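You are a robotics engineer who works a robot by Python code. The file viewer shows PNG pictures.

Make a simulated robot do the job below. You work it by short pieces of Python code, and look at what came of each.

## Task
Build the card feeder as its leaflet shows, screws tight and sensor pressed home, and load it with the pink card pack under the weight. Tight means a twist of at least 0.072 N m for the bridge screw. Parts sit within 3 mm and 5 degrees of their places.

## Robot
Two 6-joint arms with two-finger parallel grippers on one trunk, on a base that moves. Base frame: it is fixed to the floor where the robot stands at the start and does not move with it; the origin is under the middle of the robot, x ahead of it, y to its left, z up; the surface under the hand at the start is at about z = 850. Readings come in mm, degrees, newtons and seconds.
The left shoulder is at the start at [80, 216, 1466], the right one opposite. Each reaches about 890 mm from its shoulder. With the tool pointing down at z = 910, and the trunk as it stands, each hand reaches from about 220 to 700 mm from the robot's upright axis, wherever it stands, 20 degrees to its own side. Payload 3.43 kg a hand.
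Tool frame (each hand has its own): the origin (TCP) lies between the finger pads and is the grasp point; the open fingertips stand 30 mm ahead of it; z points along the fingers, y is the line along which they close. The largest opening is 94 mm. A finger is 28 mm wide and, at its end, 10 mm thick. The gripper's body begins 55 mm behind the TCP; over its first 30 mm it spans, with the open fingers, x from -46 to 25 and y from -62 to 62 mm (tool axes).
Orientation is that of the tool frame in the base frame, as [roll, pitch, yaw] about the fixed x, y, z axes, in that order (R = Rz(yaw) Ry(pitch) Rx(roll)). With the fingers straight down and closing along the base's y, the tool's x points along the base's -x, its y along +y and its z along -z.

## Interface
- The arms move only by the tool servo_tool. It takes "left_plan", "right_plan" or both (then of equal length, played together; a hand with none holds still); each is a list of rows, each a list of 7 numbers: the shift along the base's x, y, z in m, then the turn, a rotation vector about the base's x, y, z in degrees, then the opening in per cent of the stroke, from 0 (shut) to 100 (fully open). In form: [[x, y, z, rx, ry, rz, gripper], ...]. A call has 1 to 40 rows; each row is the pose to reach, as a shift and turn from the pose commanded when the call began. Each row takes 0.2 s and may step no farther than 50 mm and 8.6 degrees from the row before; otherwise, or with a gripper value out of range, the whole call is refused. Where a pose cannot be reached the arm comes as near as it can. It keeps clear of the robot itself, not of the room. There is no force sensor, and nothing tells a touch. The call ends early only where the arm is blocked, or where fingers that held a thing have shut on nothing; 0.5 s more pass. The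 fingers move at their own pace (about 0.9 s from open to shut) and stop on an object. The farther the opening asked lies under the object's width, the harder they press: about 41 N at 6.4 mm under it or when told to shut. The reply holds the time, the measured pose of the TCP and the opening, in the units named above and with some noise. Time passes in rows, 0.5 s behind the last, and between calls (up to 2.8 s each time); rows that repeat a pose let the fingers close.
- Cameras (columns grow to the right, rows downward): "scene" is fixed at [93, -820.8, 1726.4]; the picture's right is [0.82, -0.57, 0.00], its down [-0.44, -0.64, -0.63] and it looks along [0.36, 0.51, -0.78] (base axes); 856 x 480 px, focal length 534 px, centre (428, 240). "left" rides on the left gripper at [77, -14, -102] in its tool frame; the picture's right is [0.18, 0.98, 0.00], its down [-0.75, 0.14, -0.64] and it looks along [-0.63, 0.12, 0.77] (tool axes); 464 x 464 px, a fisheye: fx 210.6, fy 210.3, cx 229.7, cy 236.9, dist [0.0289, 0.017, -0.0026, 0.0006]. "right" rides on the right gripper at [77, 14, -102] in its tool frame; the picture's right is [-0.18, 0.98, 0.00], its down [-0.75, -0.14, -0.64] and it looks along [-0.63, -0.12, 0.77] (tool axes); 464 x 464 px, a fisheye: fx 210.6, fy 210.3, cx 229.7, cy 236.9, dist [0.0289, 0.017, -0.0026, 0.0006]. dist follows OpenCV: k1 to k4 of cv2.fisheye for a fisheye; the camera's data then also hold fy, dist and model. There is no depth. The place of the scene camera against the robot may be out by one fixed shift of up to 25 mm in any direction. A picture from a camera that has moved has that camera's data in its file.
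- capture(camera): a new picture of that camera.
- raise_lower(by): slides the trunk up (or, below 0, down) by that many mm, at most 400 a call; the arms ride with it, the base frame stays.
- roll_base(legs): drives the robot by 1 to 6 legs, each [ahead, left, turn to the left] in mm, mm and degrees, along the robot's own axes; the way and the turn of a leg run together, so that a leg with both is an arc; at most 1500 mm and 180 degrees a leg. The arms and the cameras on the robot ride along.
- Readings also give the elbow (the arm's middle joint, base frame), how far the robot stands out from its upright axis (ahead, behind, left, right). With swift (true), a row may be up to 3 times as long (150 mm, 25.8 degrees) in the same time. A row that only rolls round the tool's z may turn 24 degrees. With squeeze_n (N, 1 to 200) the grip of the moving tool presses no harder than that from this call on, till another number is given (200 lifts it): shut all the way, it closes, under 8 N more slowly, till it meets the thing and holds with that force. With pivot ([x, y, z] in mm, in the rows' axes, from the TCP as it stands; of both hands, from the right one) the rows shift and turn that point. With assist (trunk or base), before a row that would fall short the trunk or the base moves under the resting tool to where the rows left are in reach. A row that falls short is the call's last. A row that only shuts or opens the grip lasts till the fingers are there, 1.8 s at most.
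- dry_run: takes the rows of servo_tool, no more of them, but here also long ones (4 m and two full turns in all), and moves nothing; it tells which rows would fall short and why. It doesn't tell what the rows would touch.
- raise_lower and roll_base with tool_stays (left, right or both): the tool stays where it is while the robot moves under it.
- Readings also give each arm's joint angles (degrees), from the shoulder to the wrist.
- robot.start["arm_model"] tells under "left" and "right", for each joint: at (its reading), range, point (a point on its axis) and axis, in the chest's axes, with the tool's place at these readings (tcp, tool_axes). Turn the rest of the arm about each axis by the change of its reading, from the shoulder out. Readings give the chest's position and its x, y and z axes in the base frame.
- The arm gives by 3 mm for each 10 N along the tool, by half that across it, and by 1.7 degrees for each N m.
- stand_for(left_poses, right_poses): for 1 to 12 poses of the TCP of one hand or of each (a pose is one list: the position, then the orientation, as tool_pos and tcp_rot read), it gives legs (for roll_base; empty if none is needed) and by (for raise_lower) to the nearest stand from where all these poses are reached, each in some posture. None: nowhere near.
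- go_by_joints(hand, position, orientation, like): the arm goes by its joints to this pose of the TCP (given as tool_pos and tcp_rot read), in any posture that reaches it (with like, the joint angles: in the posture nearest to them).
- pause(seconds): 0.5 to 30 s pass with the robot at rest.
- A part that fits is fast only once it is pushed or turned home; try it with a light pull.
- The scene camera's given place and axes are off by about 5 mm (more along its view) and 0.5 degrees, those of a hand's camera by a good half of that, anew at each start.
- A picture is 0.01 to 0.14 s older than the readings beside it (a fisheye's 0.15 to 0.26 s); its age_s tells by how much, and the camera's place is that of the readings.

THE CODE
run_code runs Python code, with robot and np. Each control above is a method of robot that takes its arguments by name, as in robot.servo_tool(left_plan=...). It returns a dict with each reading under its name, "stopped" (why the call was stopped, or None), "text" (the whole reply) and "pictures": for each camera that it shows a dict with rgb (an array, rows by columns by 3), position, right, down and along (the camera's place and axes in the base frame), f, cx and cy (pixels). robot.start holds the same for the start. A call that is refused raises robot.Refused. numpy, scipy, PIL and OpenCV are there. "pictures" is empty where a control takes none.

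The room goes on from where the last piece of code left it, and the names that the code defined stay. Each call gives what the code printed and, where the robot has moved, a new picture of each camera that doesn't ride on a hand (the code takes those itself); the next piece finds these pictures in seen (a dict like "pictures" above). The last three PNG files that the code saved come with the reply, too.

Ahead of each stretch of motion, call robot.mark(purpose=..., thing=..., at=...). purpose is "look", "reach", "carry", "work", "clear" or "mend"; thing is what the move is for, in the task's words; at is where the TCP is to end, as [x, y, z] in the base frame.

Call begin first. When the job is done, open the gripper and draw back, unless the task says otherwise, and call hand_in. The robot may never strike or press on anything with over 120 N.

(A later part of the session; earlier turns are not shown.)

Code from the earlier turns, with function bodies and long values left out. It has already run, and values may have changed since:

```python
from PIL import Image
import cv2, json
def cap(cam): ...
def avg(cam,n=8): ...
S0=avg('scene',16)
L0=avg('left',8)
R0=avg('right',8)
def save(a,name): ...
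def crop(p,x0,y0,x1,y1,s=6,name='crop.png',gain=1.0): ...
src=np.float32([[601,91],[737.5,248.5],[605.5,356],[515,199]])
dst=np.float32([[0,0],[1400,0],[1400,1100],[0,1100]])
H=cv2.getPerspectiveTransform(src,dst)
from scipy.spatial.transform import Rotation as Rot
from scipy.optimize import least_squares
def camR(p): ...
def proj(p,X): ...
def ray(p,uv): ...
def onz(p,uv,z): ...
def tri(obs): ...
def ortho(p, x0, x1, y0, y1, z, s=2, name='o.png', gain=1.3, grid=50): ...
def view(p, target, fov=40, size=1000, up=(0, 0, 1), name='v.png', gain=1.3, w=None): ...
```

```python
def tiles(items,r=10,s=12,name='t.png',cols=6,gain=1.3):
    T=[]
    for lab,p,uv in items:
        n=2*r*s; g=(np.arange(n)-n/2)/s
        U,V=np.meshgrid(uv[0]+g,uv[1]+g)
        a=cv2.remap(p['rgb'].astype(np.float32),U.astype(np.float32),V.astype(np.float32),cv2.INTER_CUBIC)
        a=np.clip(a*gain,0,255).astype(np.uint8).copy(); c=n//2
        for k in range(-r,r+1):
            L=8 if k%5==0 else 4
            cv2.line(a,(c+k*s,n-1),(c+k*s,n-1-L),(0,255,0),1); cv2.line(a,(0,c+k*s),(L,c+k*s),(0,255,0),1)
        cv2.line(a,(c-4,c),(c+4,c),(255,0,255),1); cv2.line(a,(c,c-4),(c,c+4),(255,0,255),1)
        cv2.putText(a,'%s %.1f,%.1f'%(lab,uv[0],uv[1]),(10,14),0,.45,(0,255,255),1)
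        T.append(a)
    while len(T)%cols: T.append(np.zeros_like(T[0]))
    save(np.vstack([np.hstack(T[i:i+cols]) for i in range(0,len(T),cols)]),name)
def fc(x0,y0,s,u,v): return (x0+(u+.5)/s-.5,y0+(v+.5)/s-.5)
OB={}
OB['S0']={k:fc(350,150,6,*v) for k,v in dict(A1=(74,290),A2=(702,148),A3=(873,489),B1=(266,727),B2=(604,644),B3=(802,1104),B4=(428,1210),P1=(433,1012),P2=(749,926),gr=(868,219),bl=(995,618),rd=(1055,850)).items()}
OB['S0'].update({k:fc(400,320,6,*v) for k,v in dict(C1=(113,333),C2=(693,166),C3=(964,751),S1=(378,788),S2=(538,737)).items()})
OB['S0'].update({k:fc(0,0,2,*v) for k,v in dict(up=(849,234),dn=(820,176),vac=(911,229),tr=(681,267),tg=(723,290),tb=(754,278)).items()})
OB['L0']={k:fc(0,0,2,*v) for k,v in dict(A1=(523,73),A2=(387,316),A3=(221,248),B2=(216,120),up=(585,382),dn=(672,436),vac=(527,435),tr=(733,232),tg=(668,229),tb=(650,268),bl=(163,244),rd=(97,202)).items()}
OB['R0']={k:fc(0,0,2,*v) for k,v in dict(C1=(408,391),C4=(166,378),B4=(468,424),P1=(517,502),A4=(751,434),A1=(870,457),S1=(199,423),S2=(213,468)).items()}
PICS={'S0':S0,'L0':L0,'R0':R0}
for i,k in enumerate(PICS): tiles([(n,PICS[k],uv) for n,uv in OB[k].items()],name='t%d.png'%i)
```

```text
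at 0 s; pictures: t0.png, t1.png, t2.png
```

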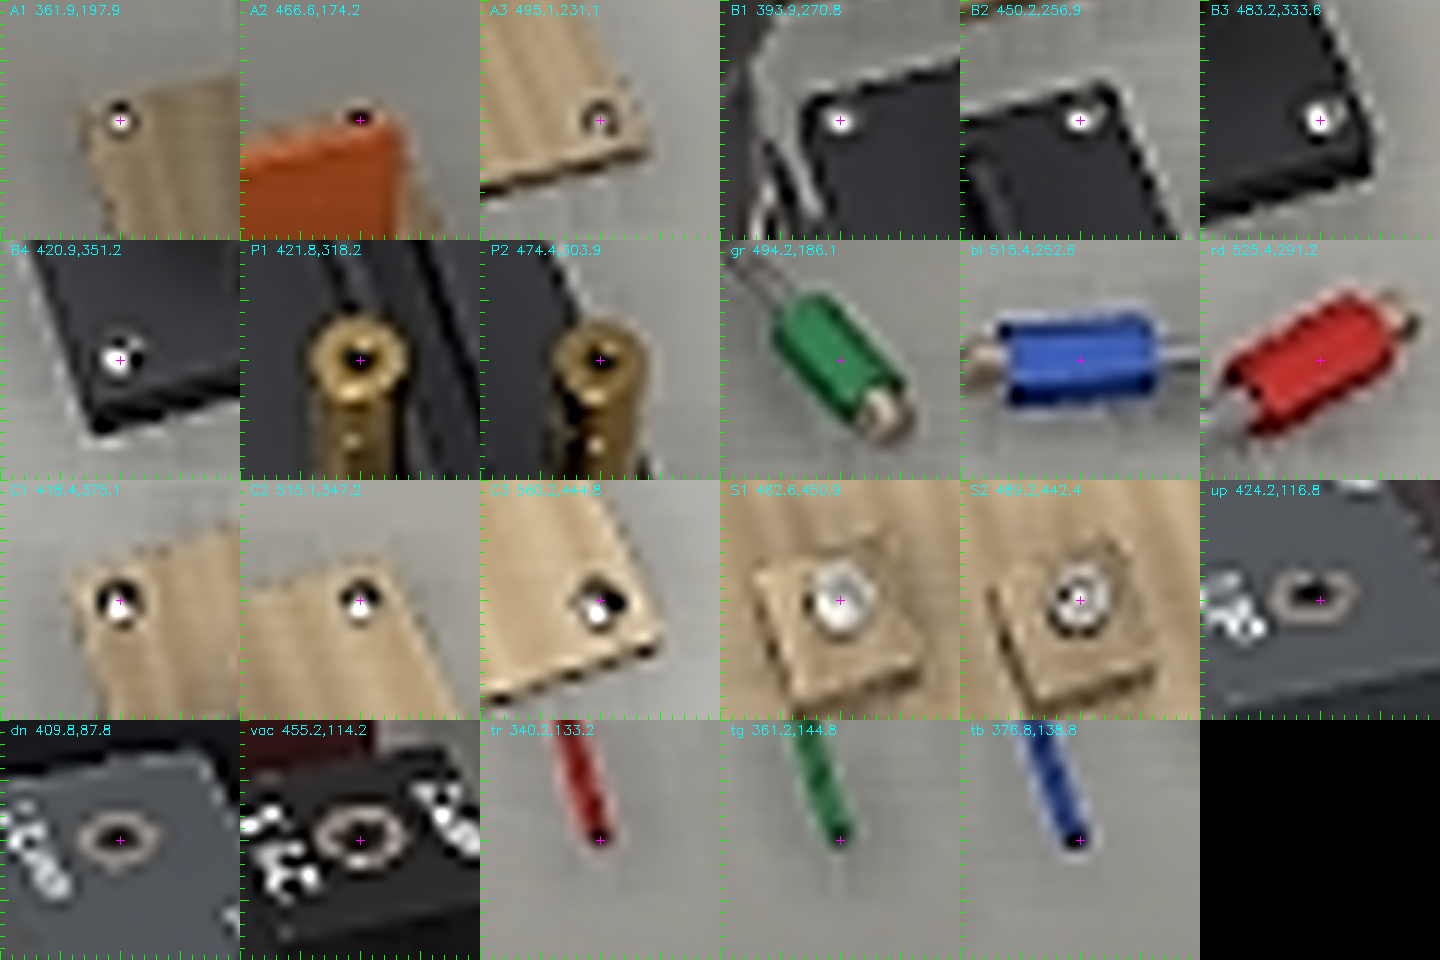

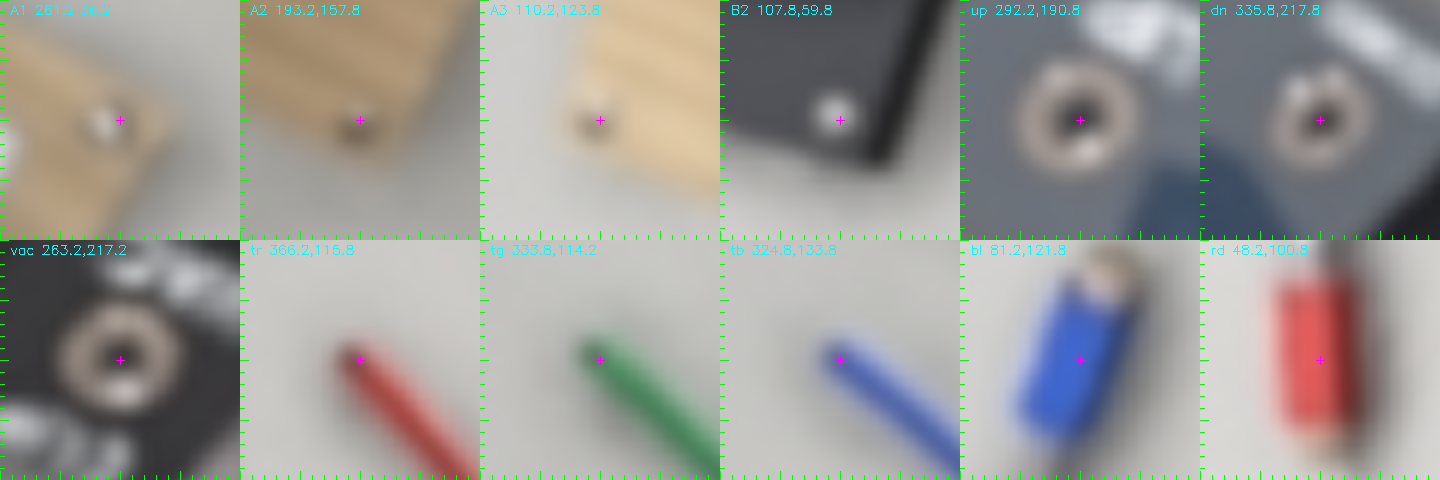

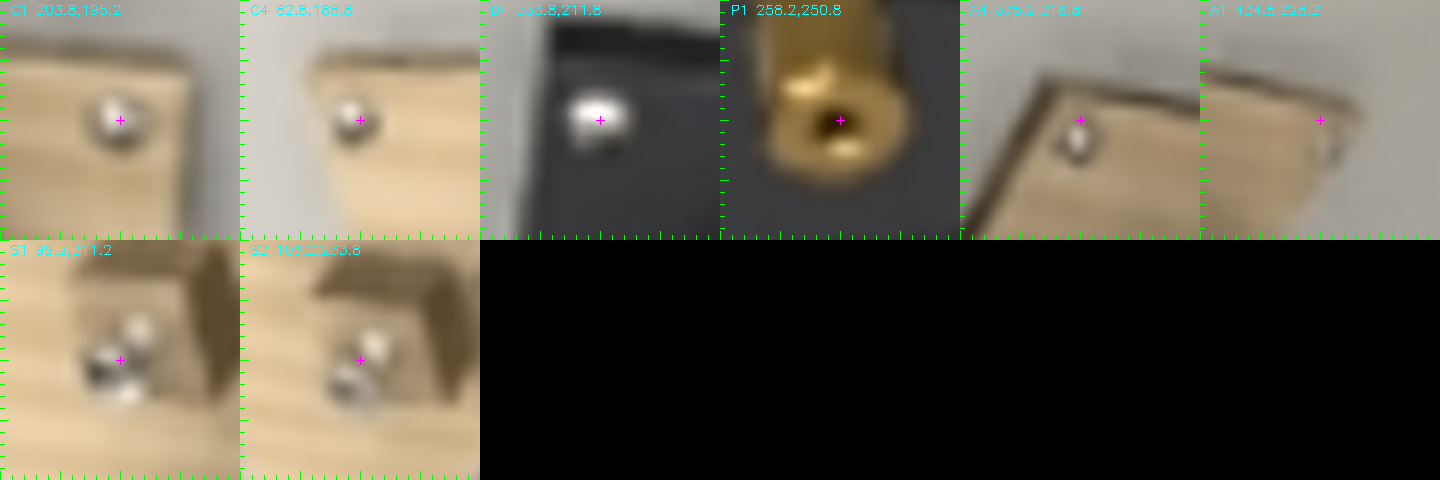

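```python
def nudge(pic,**kw):
    for k,d in kw.items():
        if d is None: OB[pic].pop(k,None)
        else: OB[pic][k]=(OB[pic][k][0]+d[0],OB[pic][k][1]+d[1])
nudge('S0',A2=(0,.8),B1=(.1,-.2),B2=(.3,-.3),B3=(.3,-.3),B4=(.3,-.3),up=(-.5,-.4),dn=(-.2,-.2),vac=(0,-.3),tr=(0,-.2),tg=(0,-.4),tb=(-.4,-.3),bl=(-.4,.1),rd=(-.8,.3),C3=(0,.3))
nudge('L0',A1=(-1,.3),A2=(-.3,.3),A3=(-.4,0),B2=(-.4,-.4),up=(-.2,-.2),vac=(0,-.3),tr=(-.7,-.4),tg=(-.6,-.6),tb=(-.3,-.2),bl=(-.2,.7),rd=(0,-.2))
nudge('R0',C1=(-.2,.1),C4=(-.5,0),P1=(-.2,.5),A4=(-.2,1.7),A1=(.3,2.2),S1=(-.6,1.1),S2=(-.6,2))
CAMOF={'S0':'scene','L0':'left','R0':'right'}
CORR={c:np.zeros(6) for c in ['scene','left','right']}
PC={}
def corr(p,c,e=None):
    q=dict(p); R=camR(p); v=CORR[c] if isinstance(c,str) else c
    if e is not None: v=v+e
    q['position']=p['position']+R@v[:3]; R2=R@Rot.from_rotvec(np.radians(v[3:])).as_matrix()
    q['right'],q['down'],q['along']=R2.T; return q
def C(name): return corr(PICS[name],CAMOF[name],PC.get(name))
PT={}
SAMEZ=[['A1','A2','A3','A4','C1','C2','C3','C4'],['B1','B2','B3','B4'],['P1','P2'],['S1','S2'],['tr','tg','tb'],['gr','bl','rd'],['up','dn']]
SIG={}
EXTRA=[]
def BA(verbose=True):
    names=sorted({n for o in OB.values() for n in o}); pics=[k for k in OB if CAMOF[k]!='scene']
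    for n in names:
        if n not in PT:
            k=[k for k in OB if n in OB[k]][0]; PT[n]=onz(C(k),OB[k][n],860)
    cams=['scene','left','right']
    x0=np.concatenate([CORR[c] for c in cams]+[PC.get(k,np.zeros(6)) for k in pics]+[PT[n] for n in names])
    def unpack(x):
        cc={c:x[6*i:6*i+6] for i,c in enumerate(cams)}
        pc={k:x[18+6*i:24+6*i] for i,k in enumerate(pics)}
        o=18+6*len(pics); return cc,pc,{n:x[o+3*i:o+3*i+3] for i,n in enumerate(names)}
    def res(x):
        cc,pc,pt=unpack(x); r=[]
        r+=list(cc['scene']/np.array([15,15,15,.5,.5,.5]))
        for c in cams[1:]: r+=list(cc[c]/np.array([2,2,3,.3,.3,.3]))
        for k in pics: r+=list(pc[k]/np.array([.15,.15,.15,.05,.05,.05]))
        for k,o in OB.items():
            if not o: continue
            q=corr(PICS[k],cc[CAMOF[k]],pc.get(k))
            e=proj(q,np.array([pt[n] for n in o]))-np.array(list(o.values()))
            r+=list((e/np.array([SIG.get(n,.35) for n in o])[:,None]).ravel())
        for g in SAMEZ:
            z=np.array([pt[n][2] for n in g if n in pt]); r+=list((z-z.mean())/.1)
        for n in names: r.append((pt[n][2]-870)/300)
        for f in EXTRA: r+=list(f(pt,cc))
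        return np.array(r)
    s=least_squares(res,x0,loss='soft_l1',f_scale=2.)
    cc,pc,pt=unpack(s.x); CORR.update(cc); PC.update(pc); PT.update(pt)
    sd=np.sqrt(np.diag(np.linalg.inv(s.jac.T@s.jac))); sc,_,sp=unpack(sd)
    print('cost',s.cost,len(s.fun)-len(x0))
    for c in cams: print(c,cc[c],sc[c])
    if verbose:
        for n in names: print(n,pt[n],sp[n],' '.join('%s(%.1f,%.1f)'%(k,*(proj(C(k),pt[n])-OB[k][n])) for k in OB if n in OB[k]))
BA()
```

```text
cost 4.3402867670166145 60
scene [  3.29 -15.78 -12.62   0.7   -0.15   0.07] [5.24 5.44 6.39 0.28 0.25 0.22]
left [-0.06 -0.64  1.45  0.04  0.04 -0.13] [1.82 1.91 2.39 0.26 0.23 0.19]
right [ 0.05  0.35 -1.03 -0.07 -0.04  0.17] [1.86 1.83 2.35 0.28 0.2  0.19]
A1 [459.35 -26.08 856.55] [2.46 2.35 3.2 ] S0(0.0,-0.0) L0(0.0,-0.0) R0(0.0,0.0)
A2 [ 703.03 -103.81  856.55] [3.38 2.36 3.2 ] S0(-0.1,0.1) L0(-0.0,0.1)
A3 [ 647.53 -279.54  856.55] [3.07 2.21 3.2 ] S0(0.0,-0.0) L0(0.0,-0.0)
A4 [ 403.12 -202.58  856.55] [2.38 1.99 3.2 ] R0(0.0,0.0)
B1 [ 407.25 -246.55  861.37] [2.34 2.08 3.25] S0(0.0,0.0)
B2 [ 523.41 -283.67  861.37] [2.57 2.03 3.25] S0(-0.1,0.0) L0(-0.0,0.1)
B3 [ 467.04 -465.33  861.37] [2.57 2.41 3.25] S0(0.0,-0.0)
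B4 [ 350.6  -428.68  861.37] [2.3  2.07 3.25] S0(-0.0,-0.1) R0(-0.1,-0.0)
C1 [ 320.73 -463.44  856.55] [2.26 2.25 3.2 ] S0(-0.0,0.1) R0(0.1,0.1)
C2 [ 498.68 -519.62  856.55] [2.72 2.64 3.2 ] S0(0.0,-0.0)
C3 [ 442.88 -697.6   856.55] [2.85 3.65 3.2 ] S0(0.0,-0.0)
C4 [ 265.53 -639.14  856.55] [2.55 4.05 3.2 ] R0(-0.0,0.0)
P1 [ 369.57 -403.93  923.96] [2.43 1.92 3.  ] S0(-0.0,0.0) R0(0.0,0.0)
P2 [ 464.97 -433.61  923.96] [2.63 2.27 3.  ] S0(-0.0,-0.0)
S1 [ 302.28 -617.74  873.15] [2.44 3.16 3.11] S0(0.2,-0.1) R0(-0.0,-0.2)
S2 [ 345.18 -631.52  873.15] [2.48 3.24 3.11] S0(-0.1,0.1) R0(0.0,0.1)
bl [ 645.04 -349.76  855.73] [3.14 2.33 3.4 ] S0(0.2,-0.1) L0(0.1,-0.2)
dn [753.71 217.62 899.54] [4.43 4.8  4.38] S0(0.1,0.0) L0(0.0,-0.0)
gr [ 734.57 -170.02  855.73] [3.8  2.92 3.4 ] S0(-0.0,0.0)
rd [ 595.27 -435.8   855.73] [2.99 2.5  3.4 ] S0(-0.2,0.1) L0(-0.1,0.2)
tb [596.81 136.76 854.79] [3.05 3.36 3.7 ] S0(0.1,0.1) L0(0.1,0.0)
tg [553.7  139.8  854.78] [2.9  3.32 3.7 ] S0(-0.0,-0.1) L0(-0.0,-0.0)
tr [531.16 209.36 854.78] [2.95 3.8  3.7 ] S0(-0.1,-0.0) L0(-0.1,0.0)
up [714.95  94.07 899.54] [3.9  3.51 4.37] S0(-0.0,-0.0) L0(-0.0,0.0)
vac [785.84  55.53 900.19] [4.39 3.22 4.15] S0(0.0,-0.0) L0(0.0,-0.0)
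at 0 s; pictures: none, as the robot has not moved
```

```python
TH=-17.5; O=np.array([437.1,-356.0,0.])
RB=Rot.from_euler('z',TH,degrees=True).as_matrix()
def W(b): return np.asarray(b,float)@RB.T+O
def Bn(w): return (np.asarray(w,float)-O)@RB
def plane(p,a0,a1,b0,b1,fix,ax='z',s=4,name='o.png',gain=1.3,grid=10,alpha=.25,marks=(),lab=None):
    # ax z: up=+u(a), left=+v(b); ax u: up=z(a), left=+v(b); ax v: up=z(a), left=+u(b)
    As=np.arange(a1,a0,-1/s); Bs=np.arange(b1,b0,-1/s); A,B=np.meshgrid(As,Bs,indexing='ij'); F=np.full_like(A,fix)
    X=np.stack({'z':[A,B,F],'u':[F,B,A],'v':[B,F,A]}[ax],-1)
    uv=proj(p,W(X)).astype(np.float32)
    a=cv2.remap(p['rgb'].astype(np.float32),uv[...,0],uv[...,1],cv2.INTER_CUBIC)
    a=a*gain if gain>0 else 255*(np.clip(a,0,255)/255)**(-gain)
    a=np.clip(a,0,255).astype(np.uint8).copy(); o=a.copy(); lab=lab or grid*(1 if grid*s>=40 else 2)
    for x in np.arange(np.ceil(a0/grid)*grid,a1,grid):
        r=int(round((a1-x)*s)); cv2.line(o,(0,r),(a.shape[1],r),(0,255,255),1)
    for y in np.arange(np.ceil(b0/grid)*grid,b1,grid):
        c=int(round((b1-y)*s)); cv2.line(o,(c,0),(c,a.shape[0]),(0,255,255),1)
    a=cv2.addWeighted(a,1-alpha,o,alpha,0)
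    for x in np.arange(np.ceil(a0/lab)*lab,a1,lab): cv2.putText(a,'%g'%x,(2,int((a1-x)*s)-2),0,.4,(255,0,255),1)
    for y in np.arange(np.ceil(b0/lab)*lab,b1,lab): cv2.putText(a,'%g'%y,(int((b1-y)*s)+2,12),0,.4,(255,0,255),1)
    for m in marks: cv2.drawMarker(a,(int(round((b1-m[1])*s)),int(round((a1-m[0])*s))),(0,255,0),cv2.MARKER_CROSS,9,1)
    if name: save(a,name)
    return a
for n in PT: print(n,Bn(PT[n]))
AM=robot.start['arm_model']
def fk(h,q,full=False):
    m=AM[h]; R=np.eye(3); t=np.zeros(3); pts=[]
    for i in range(7):
        p=np.array(m['point'][i]); pts.append(R@p+t)
        if i==2: continue
        a=np.array(m['axis'][i]); Ri=Rot.from_rotvec(a/np.linalg.norm(a)*np.radians(q[i]-m['at'][i])).as_matrix()
        t=t+R@(p-Ri@p); R=R@Ri
    T=R@np.array(m['tcp'])+t; Rt=R@np.array(m['tool_axes']).T
    return (T,Rt,pts) if full else (T,Rt)
IDX=[0,1,3,4,5,6]
def ik(h,pos,R,chest,head,q0):
    Rc=Rot.from_euler('z',head,degrees=True).as_matrix(); p=Rc.T@(np.array(pos)-chest); Rr=Rc.T@R
    rg=np.array(AM[h]['range'])[IDX]
    def f(x):
        q=np.zeros(7); q[IDX]=x; T,Rt=fk(h,q)
        return np.r_[T-p,300*Rot.from_matrix(Rt@Rr.T).as_rotvec()]
    s=least_squares(f,np.clip(np.array(q0,float)[IDX],rg[:,0]+.1,rg[:,1]-.1),bounds=(rg[:,0],rg[:,1]))
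    q=np.zeros(7); q[IDX]=s.x; return q,np.linalg.norm(s.fun)
print('robot in bench',Bn([0,0,0]),Bn([80,216,0]),Bn([80,-216,0]))
_=plane(C('S0'),-130,330,-400,340,855,s=2.3,name='o1.png',grid=20)
_=plane(C('S0'),-130,520,280,1000,852,s=2,name='o2.png',grid=20)
_=plane(C('S0'),-900,500,-600,1100,0,s=.8,name='o3.png',grid=100)
```

```text
A1 [-77.99 321.34 856.55]
A2 [177.79 320.48 856.55]
A3 [177.7  136.2  856.55]
A4 [-78.55 136.1  856.55]
B1 [-61.38  95.41 861.37]
B2 [ 60.56  94.94 861.37]
B3 [ 61.43 -95.26 861.37]
B4 [-60.64 -95.33 861.37]
C1 [ -78.68 -137.47  856.55]
C2 [ 107.93 -137.53  856.55]
C3 [ 108.24 -324.05  856.55]
C4 [ -78.49 -321.62  856.55]
P1 [-49.99 -66.01 923.96]
P2 [ 49.91 -65.63 923.96]
S1 [ -49.87 -290.17  873.15]
S2 [  -4.81 -290.41  873.15]
bl [196.44  68.48 855.73]
dn [129.47 642.28 899.54]
gr [227.78 266.82 855.73]
rd [174.85 -28.54 855.73]
tb [  4.15 517.98 854.79]
tg [-37.89 507.91 854.78]
tr [-80.3  567.48 854.78]
up [129.65 512.79 899.54]
vac [208.85 497.35 900.19]
robot in bench [-523.92  208.08    0.  ] [-512.58  438.14    0.  ] [-382.67   26.14    0.  ]
at 0 s; pictures: o1.png, o2.png, o3.png
```

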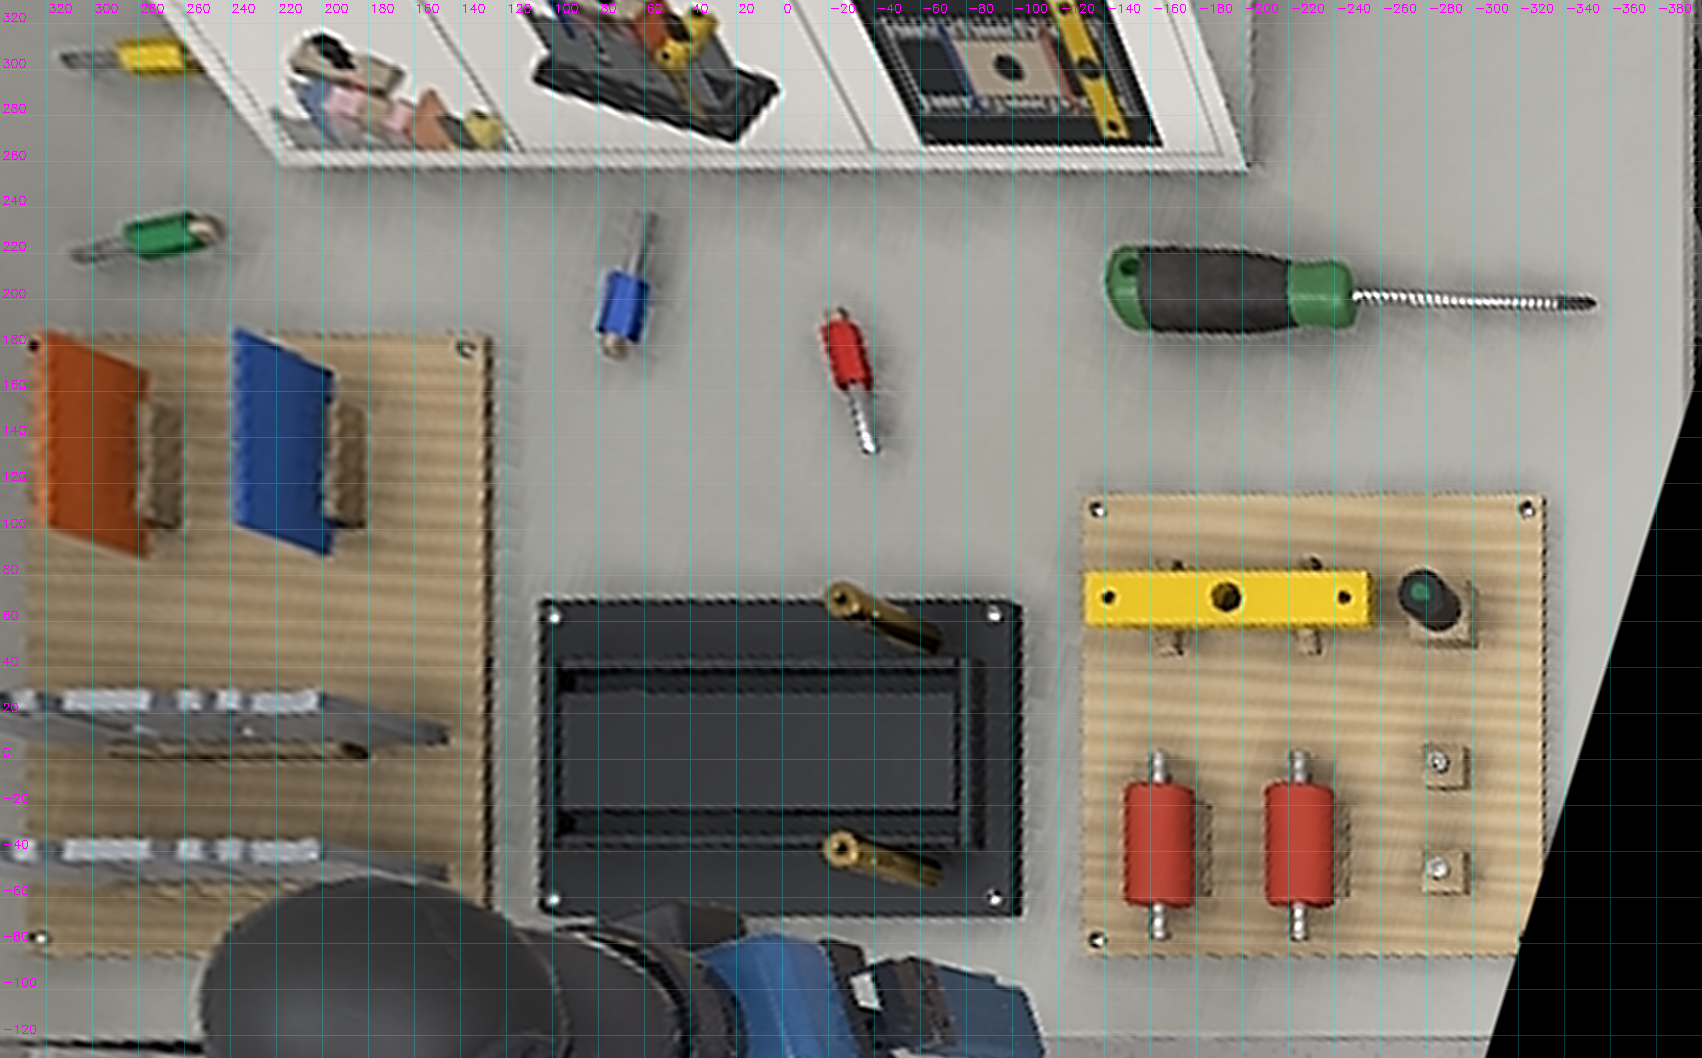

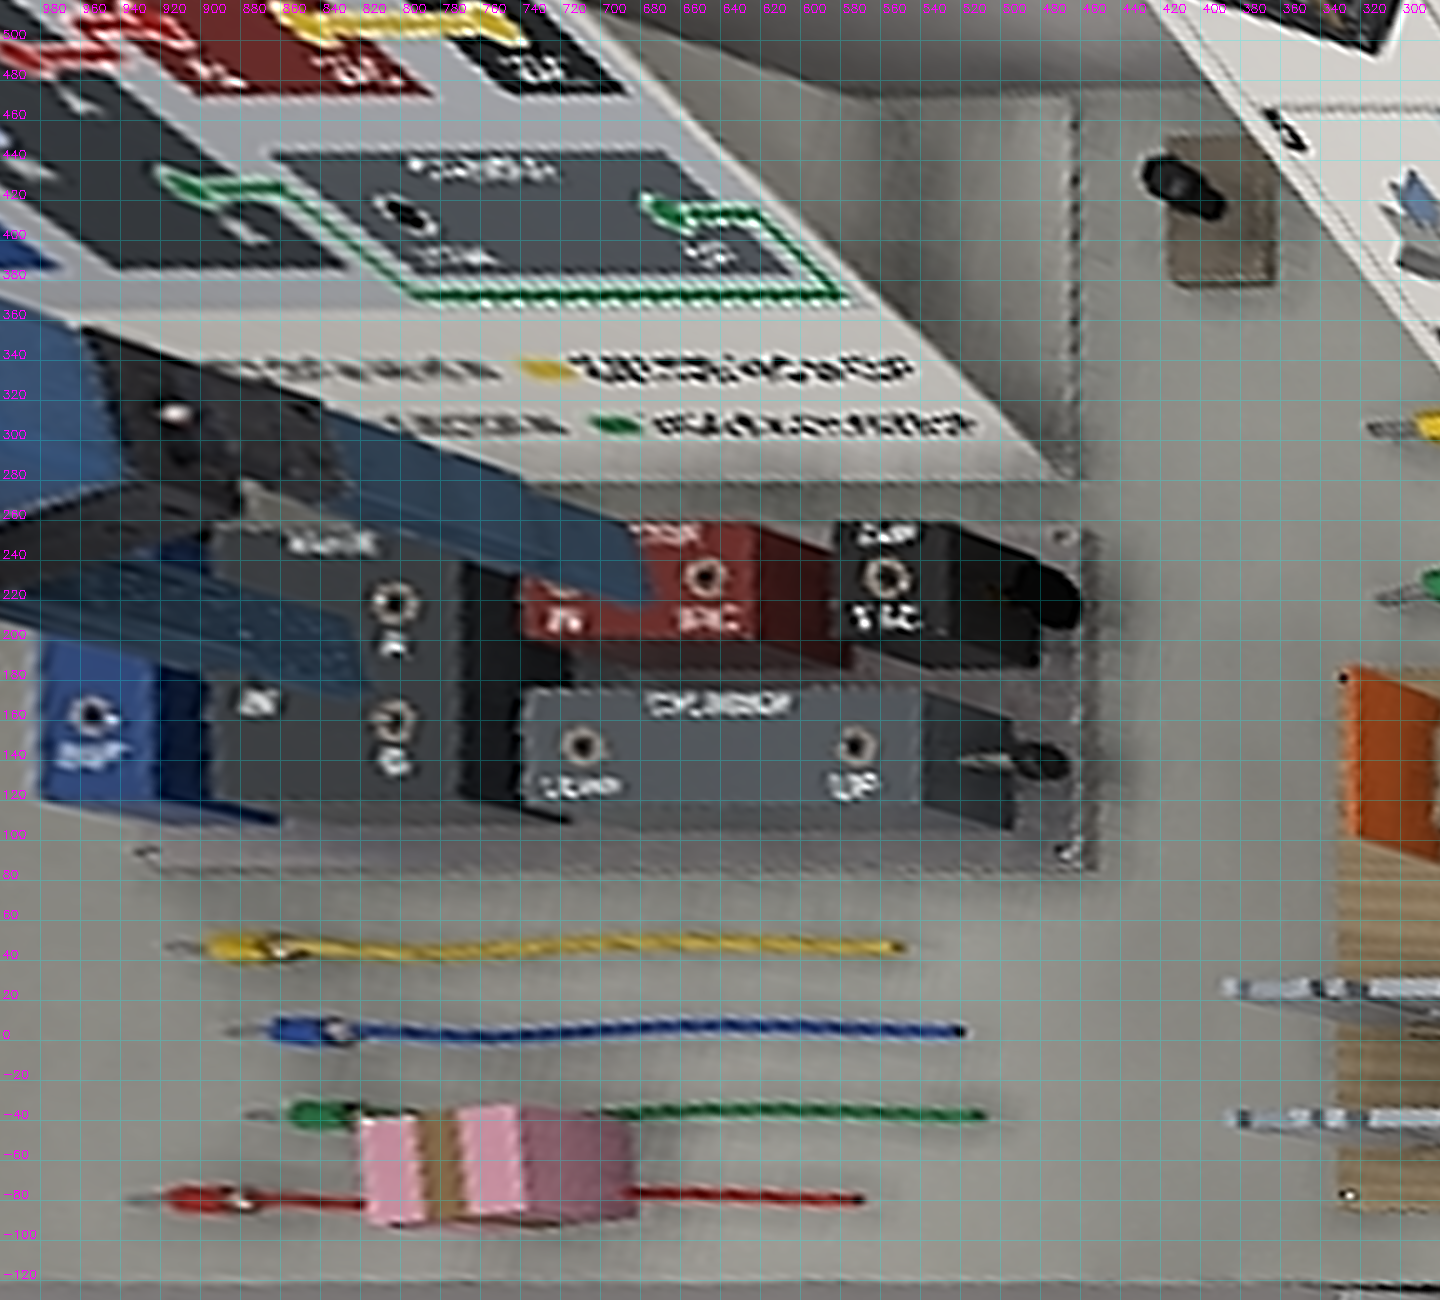

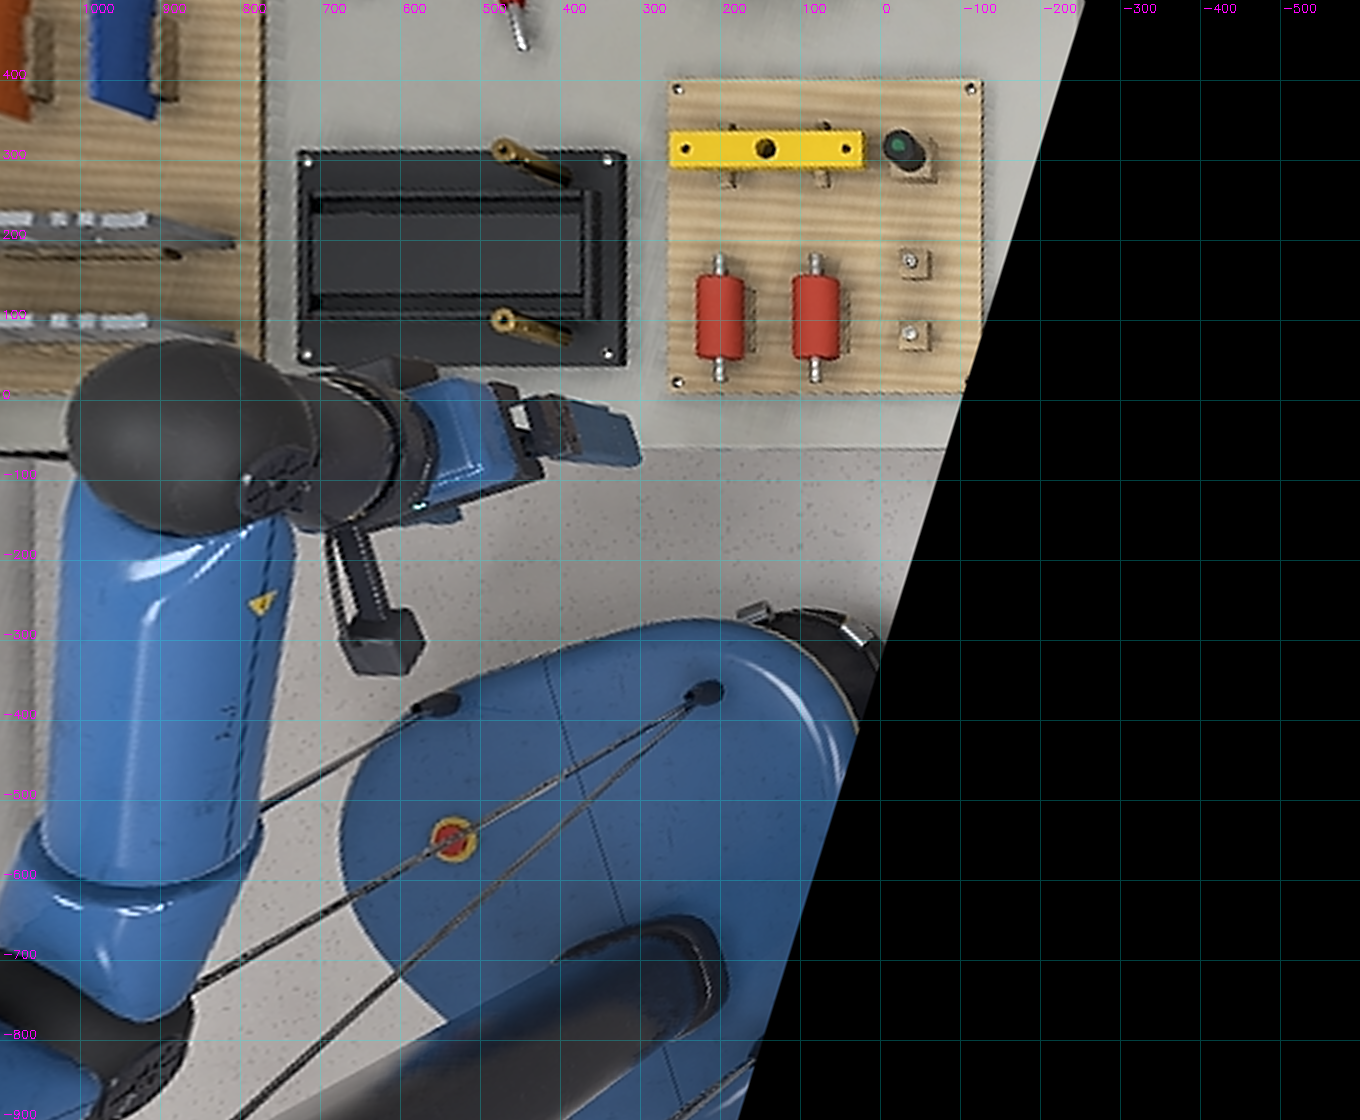

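```python
rs=[robot.capture(camera='left') for _ in range(12)]
print(rs[0]['text'])
for k in ['left_tool_pos','left_tcp_rot','right_tool_pos','left_finger_gap','robot x, y, heading','chest position','left_joint angles']:
    if k in rs[0]:
        a=np.abs(np.array([r[k] for r in rs])); print(k,a.mean(0),a.std(0))
a=np.array([r['pictures']['left']['position'] for r in rs]); print(a.mean(0),a.std(0))
_=plane(C('R0'),-1200,600,-1200,1300,0,s=.5,name='o1.png',grid=100)
a=plane(C('R0'),845,940,130,330,-57,ax='u',s=6,name=None,grid=10)
b=plane(C('S0'),845,940,130,330,3,ax='u',s=6,name=None,grid=10)
save(np.vstack([a,b]),'o2.png')
a=plane(C('L0'),-75,25,130,330,925,s=6,name=None,grid=10,gain=1.1)
b=plane(C('S0'),-75,25,130,330,925,s=6,name=None,grid=10)
c=plane(C('R0'),-75,25,130,330,925,s=6,name=None,grid=10)
save(np.vstack([a,b,c]),'o3.png')
```

```text
taken
[ 559.   -57.1 1257. ] [0. 0. 0.]
at 0 s; pictures: o1.png, o2.png, o3.png
```

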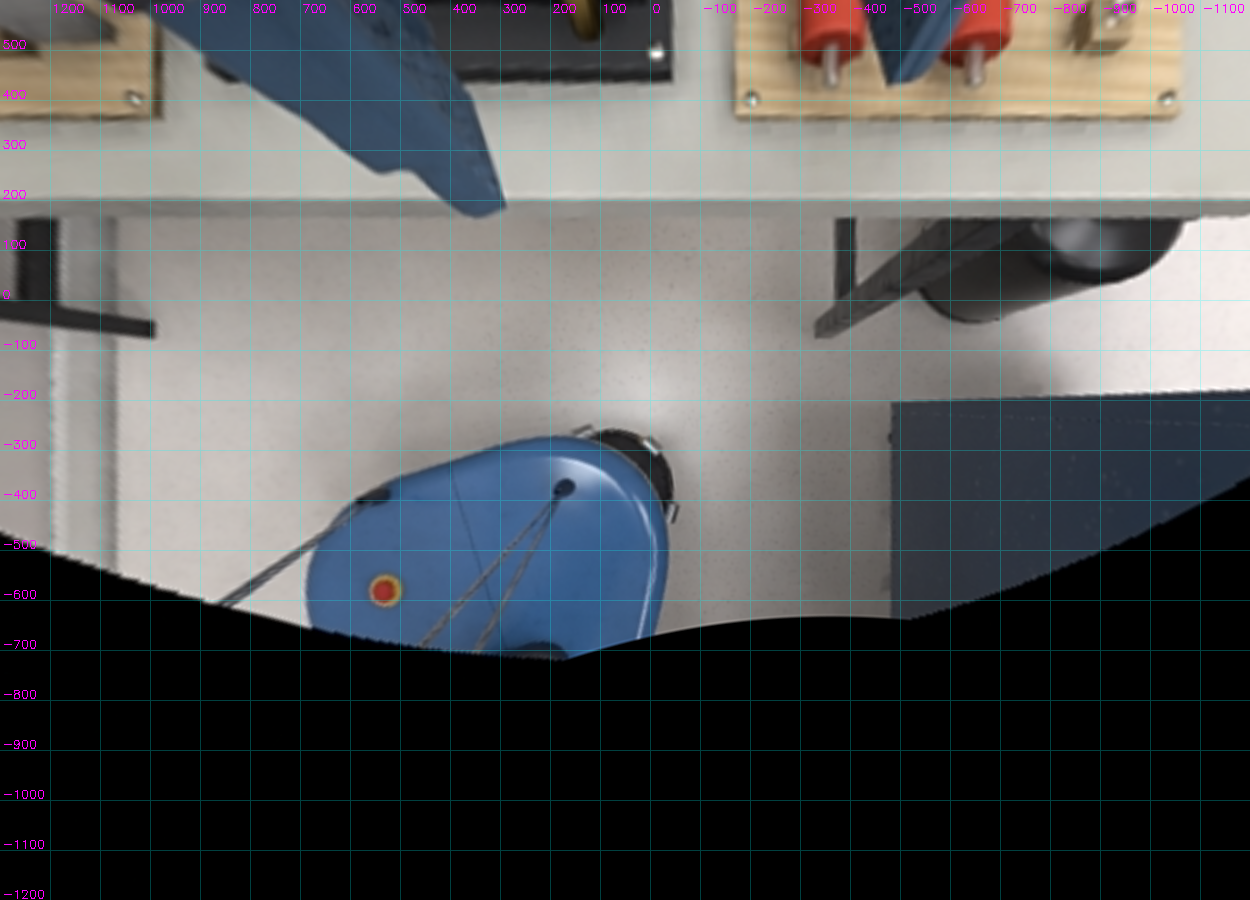

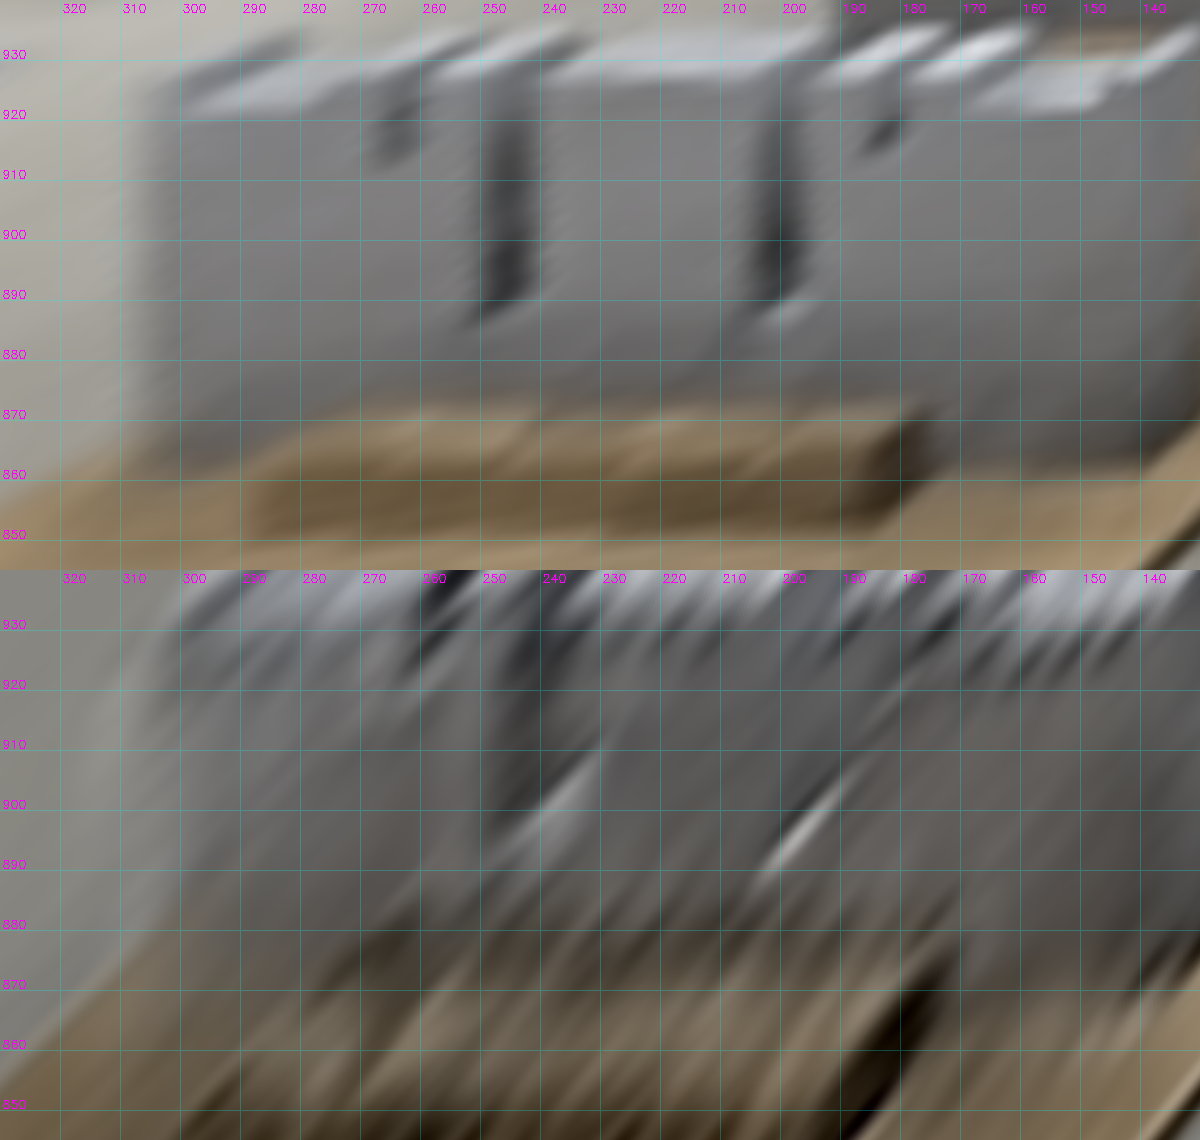

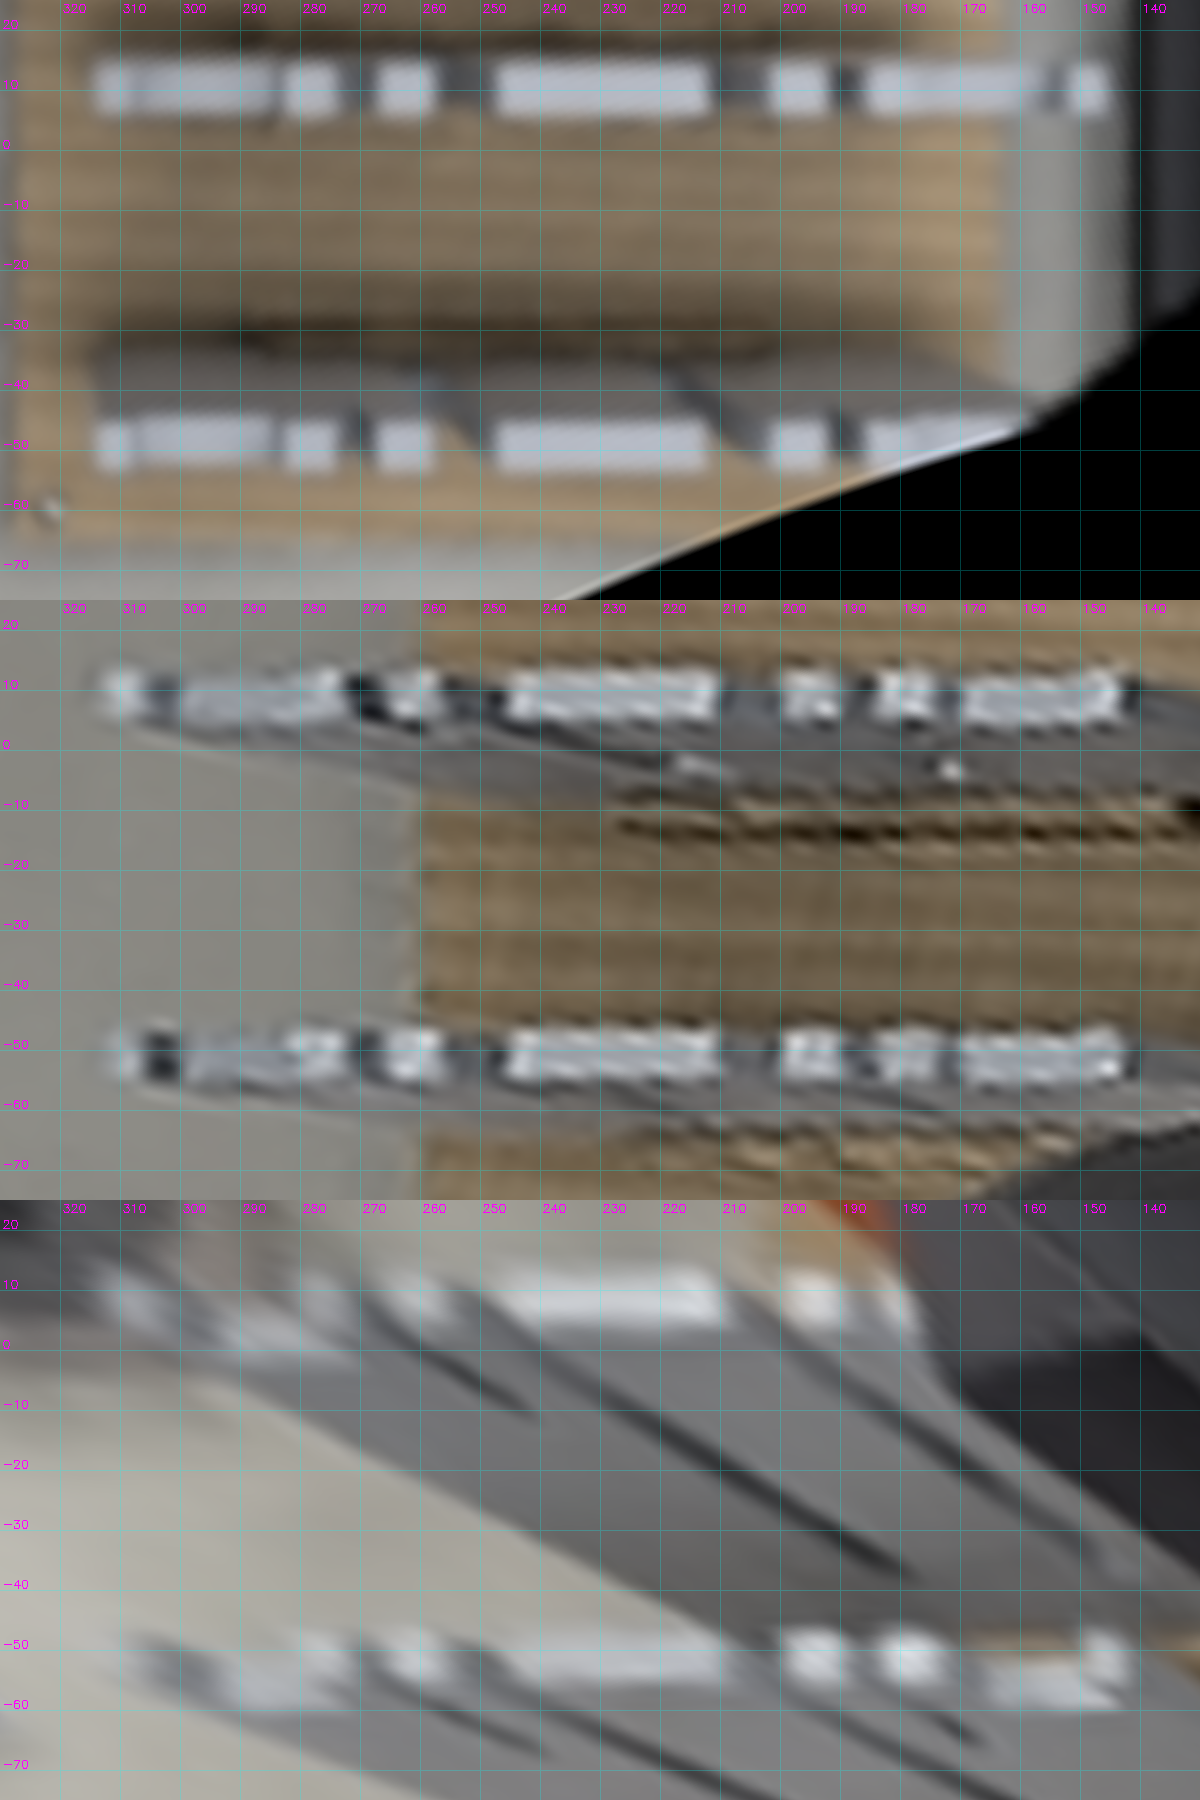

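```python
from scipy.spatial.transform import Slerp
ST=dict(robot.start); CMD={}
def Rd(psi,pitch=0,roll=0):
    # bench-frame tool rotation, fingers down, tool x (camera side) at heading psi; pitch about tool y, roll about tool x
    return Rot.from_euler('z',psi,degrees=True).as_matrix()@np.diag([1.,-1,-1])@Rot.from_euler('YX',[pitch,roll],degrees=True).as_matrix()
def pose(h,st=None):
    st=st or ST
    return Bn(st[h+'_tool_pos']),RB.T@Rot.from_euler('xyz',st[h+'_tcp_rot'],degrees=True).as_matrix()
GR={'left':100.,'right':100.}
def show(hs=('left','right')):
    for h in hs:
        p,R=pose(h); print(h,p,'psi %.2f'%(np.degrees(np.arctan2(R[1,0],R[0,0]))%360),'z-axis(deg)',np.degrees(np.arcsin(np.clip(R[:,2],-1,1))),'gap',ST[h+'_finger_gap'],'q',np.array(ST[h+'_joint angles']))
    print('t',ST['t'],'stopped',ST['stopped'],'chest',ST['chest position'],ST['robot x, y, heading'])
def sync(hs=('left','right')):
    for h in hs: CMD[h]=pose(h)
def upd(r):
    ST.update(r); return r
def mark(purpose,thing,b): robot.mark(purpose=purpose,thing=thing,at=[float(round(x,1)) for x in W(b)])
STS={}
def snap(name,cam,n=6):
    PICS[name]=avg(cam,n); CAMOF[name]=cam; STS[name]=dict(ST); return C(name)
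STS['L0']=STS['R0']=STS['S0']=dict(robot.start)
mark('reach','side wall',[159,115,1156])
r=upd(robot.roll_base(legs=[[38.4,-55.6,-17.5]])); print(r['text']); show(); sync()
snap('L1','left'); snap('R1','right'); snap('S1','scene')
def full(name,out=None,s=2.5,gain=1.2):
    p=C(name); a=np.clip(cv2.resize(p['rgb'],None,fx=s,fy=s,interpolation=cv2.INTER_CUBIC)*gain,0,255).astype(np.uint8)
    for n,X in PT.items():
        uv=(proj(p,X)+.5)*s-.5; cv2.putText(a,n,(int(uv[0])+6,int(uv[1])-6),0,.4,(255,0,255),1)
    save(a,out or name+'.png')
full('L1'); full('R1')
```

```text
t: 1.9
left_tool_pos: [623.5, -294.1, 1156.1]
left_tcp_rot: [179.9, -0.1, 162.5]
left_finger_gap: 93.8
left_joint angles: [-24.9, 51.6, 0.0, 61.7, 0.0, -113.4, 24.9]
left_elbow: [397.8, -86.9, 1270.6]
right_tool_pos: [164.9, -545.0, 998.0]
right_tcp_rot: [-179.9, 0.0, 162.7]
right_finger_gap: 94.0
right_joint angles: [46.4, -9.3, 0.0, 124.6, -0.1, -115.2, -46.5]
right_elbow: [29.9, -270.6, 1101.3]
trunk travel left (down, up): [-797.0, 43.0]
robot x, y, heading: [26.6, -61.7, -17.7]
stands out: [688.0, 391.0, 382.0, 483.0]
chest position: [30.1, -62.8, 1465.5]
chest axes: [[0.9541, -0.2995, -0.0004], [0.2995, 0.9541, 0.0013], [0.0, -0.0014, 1.0]]
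left [ 159.16  115.09 1156.1 ] psi 180.00 z-axis(deg) [ -0.1    0.1  -89.86] gap 93.8 q [ -24.9   51.6    0.    61.7    0.  -113.4   24.9]
right [-202.77 -262.1   998.  ] psi 180.20 z-axis(deg) [  0.   -0.1 -89.9] gap 94.0 q [  46.4   -9.3    0.   124.6   -0.1 -115.2  -46.5]
t 1.9 stopped None chest [30.1, -62.8, 1465.5] [26.6, -61.7, -17.7]
at 2 s; pictures: scene, L1.png, R1.png
```

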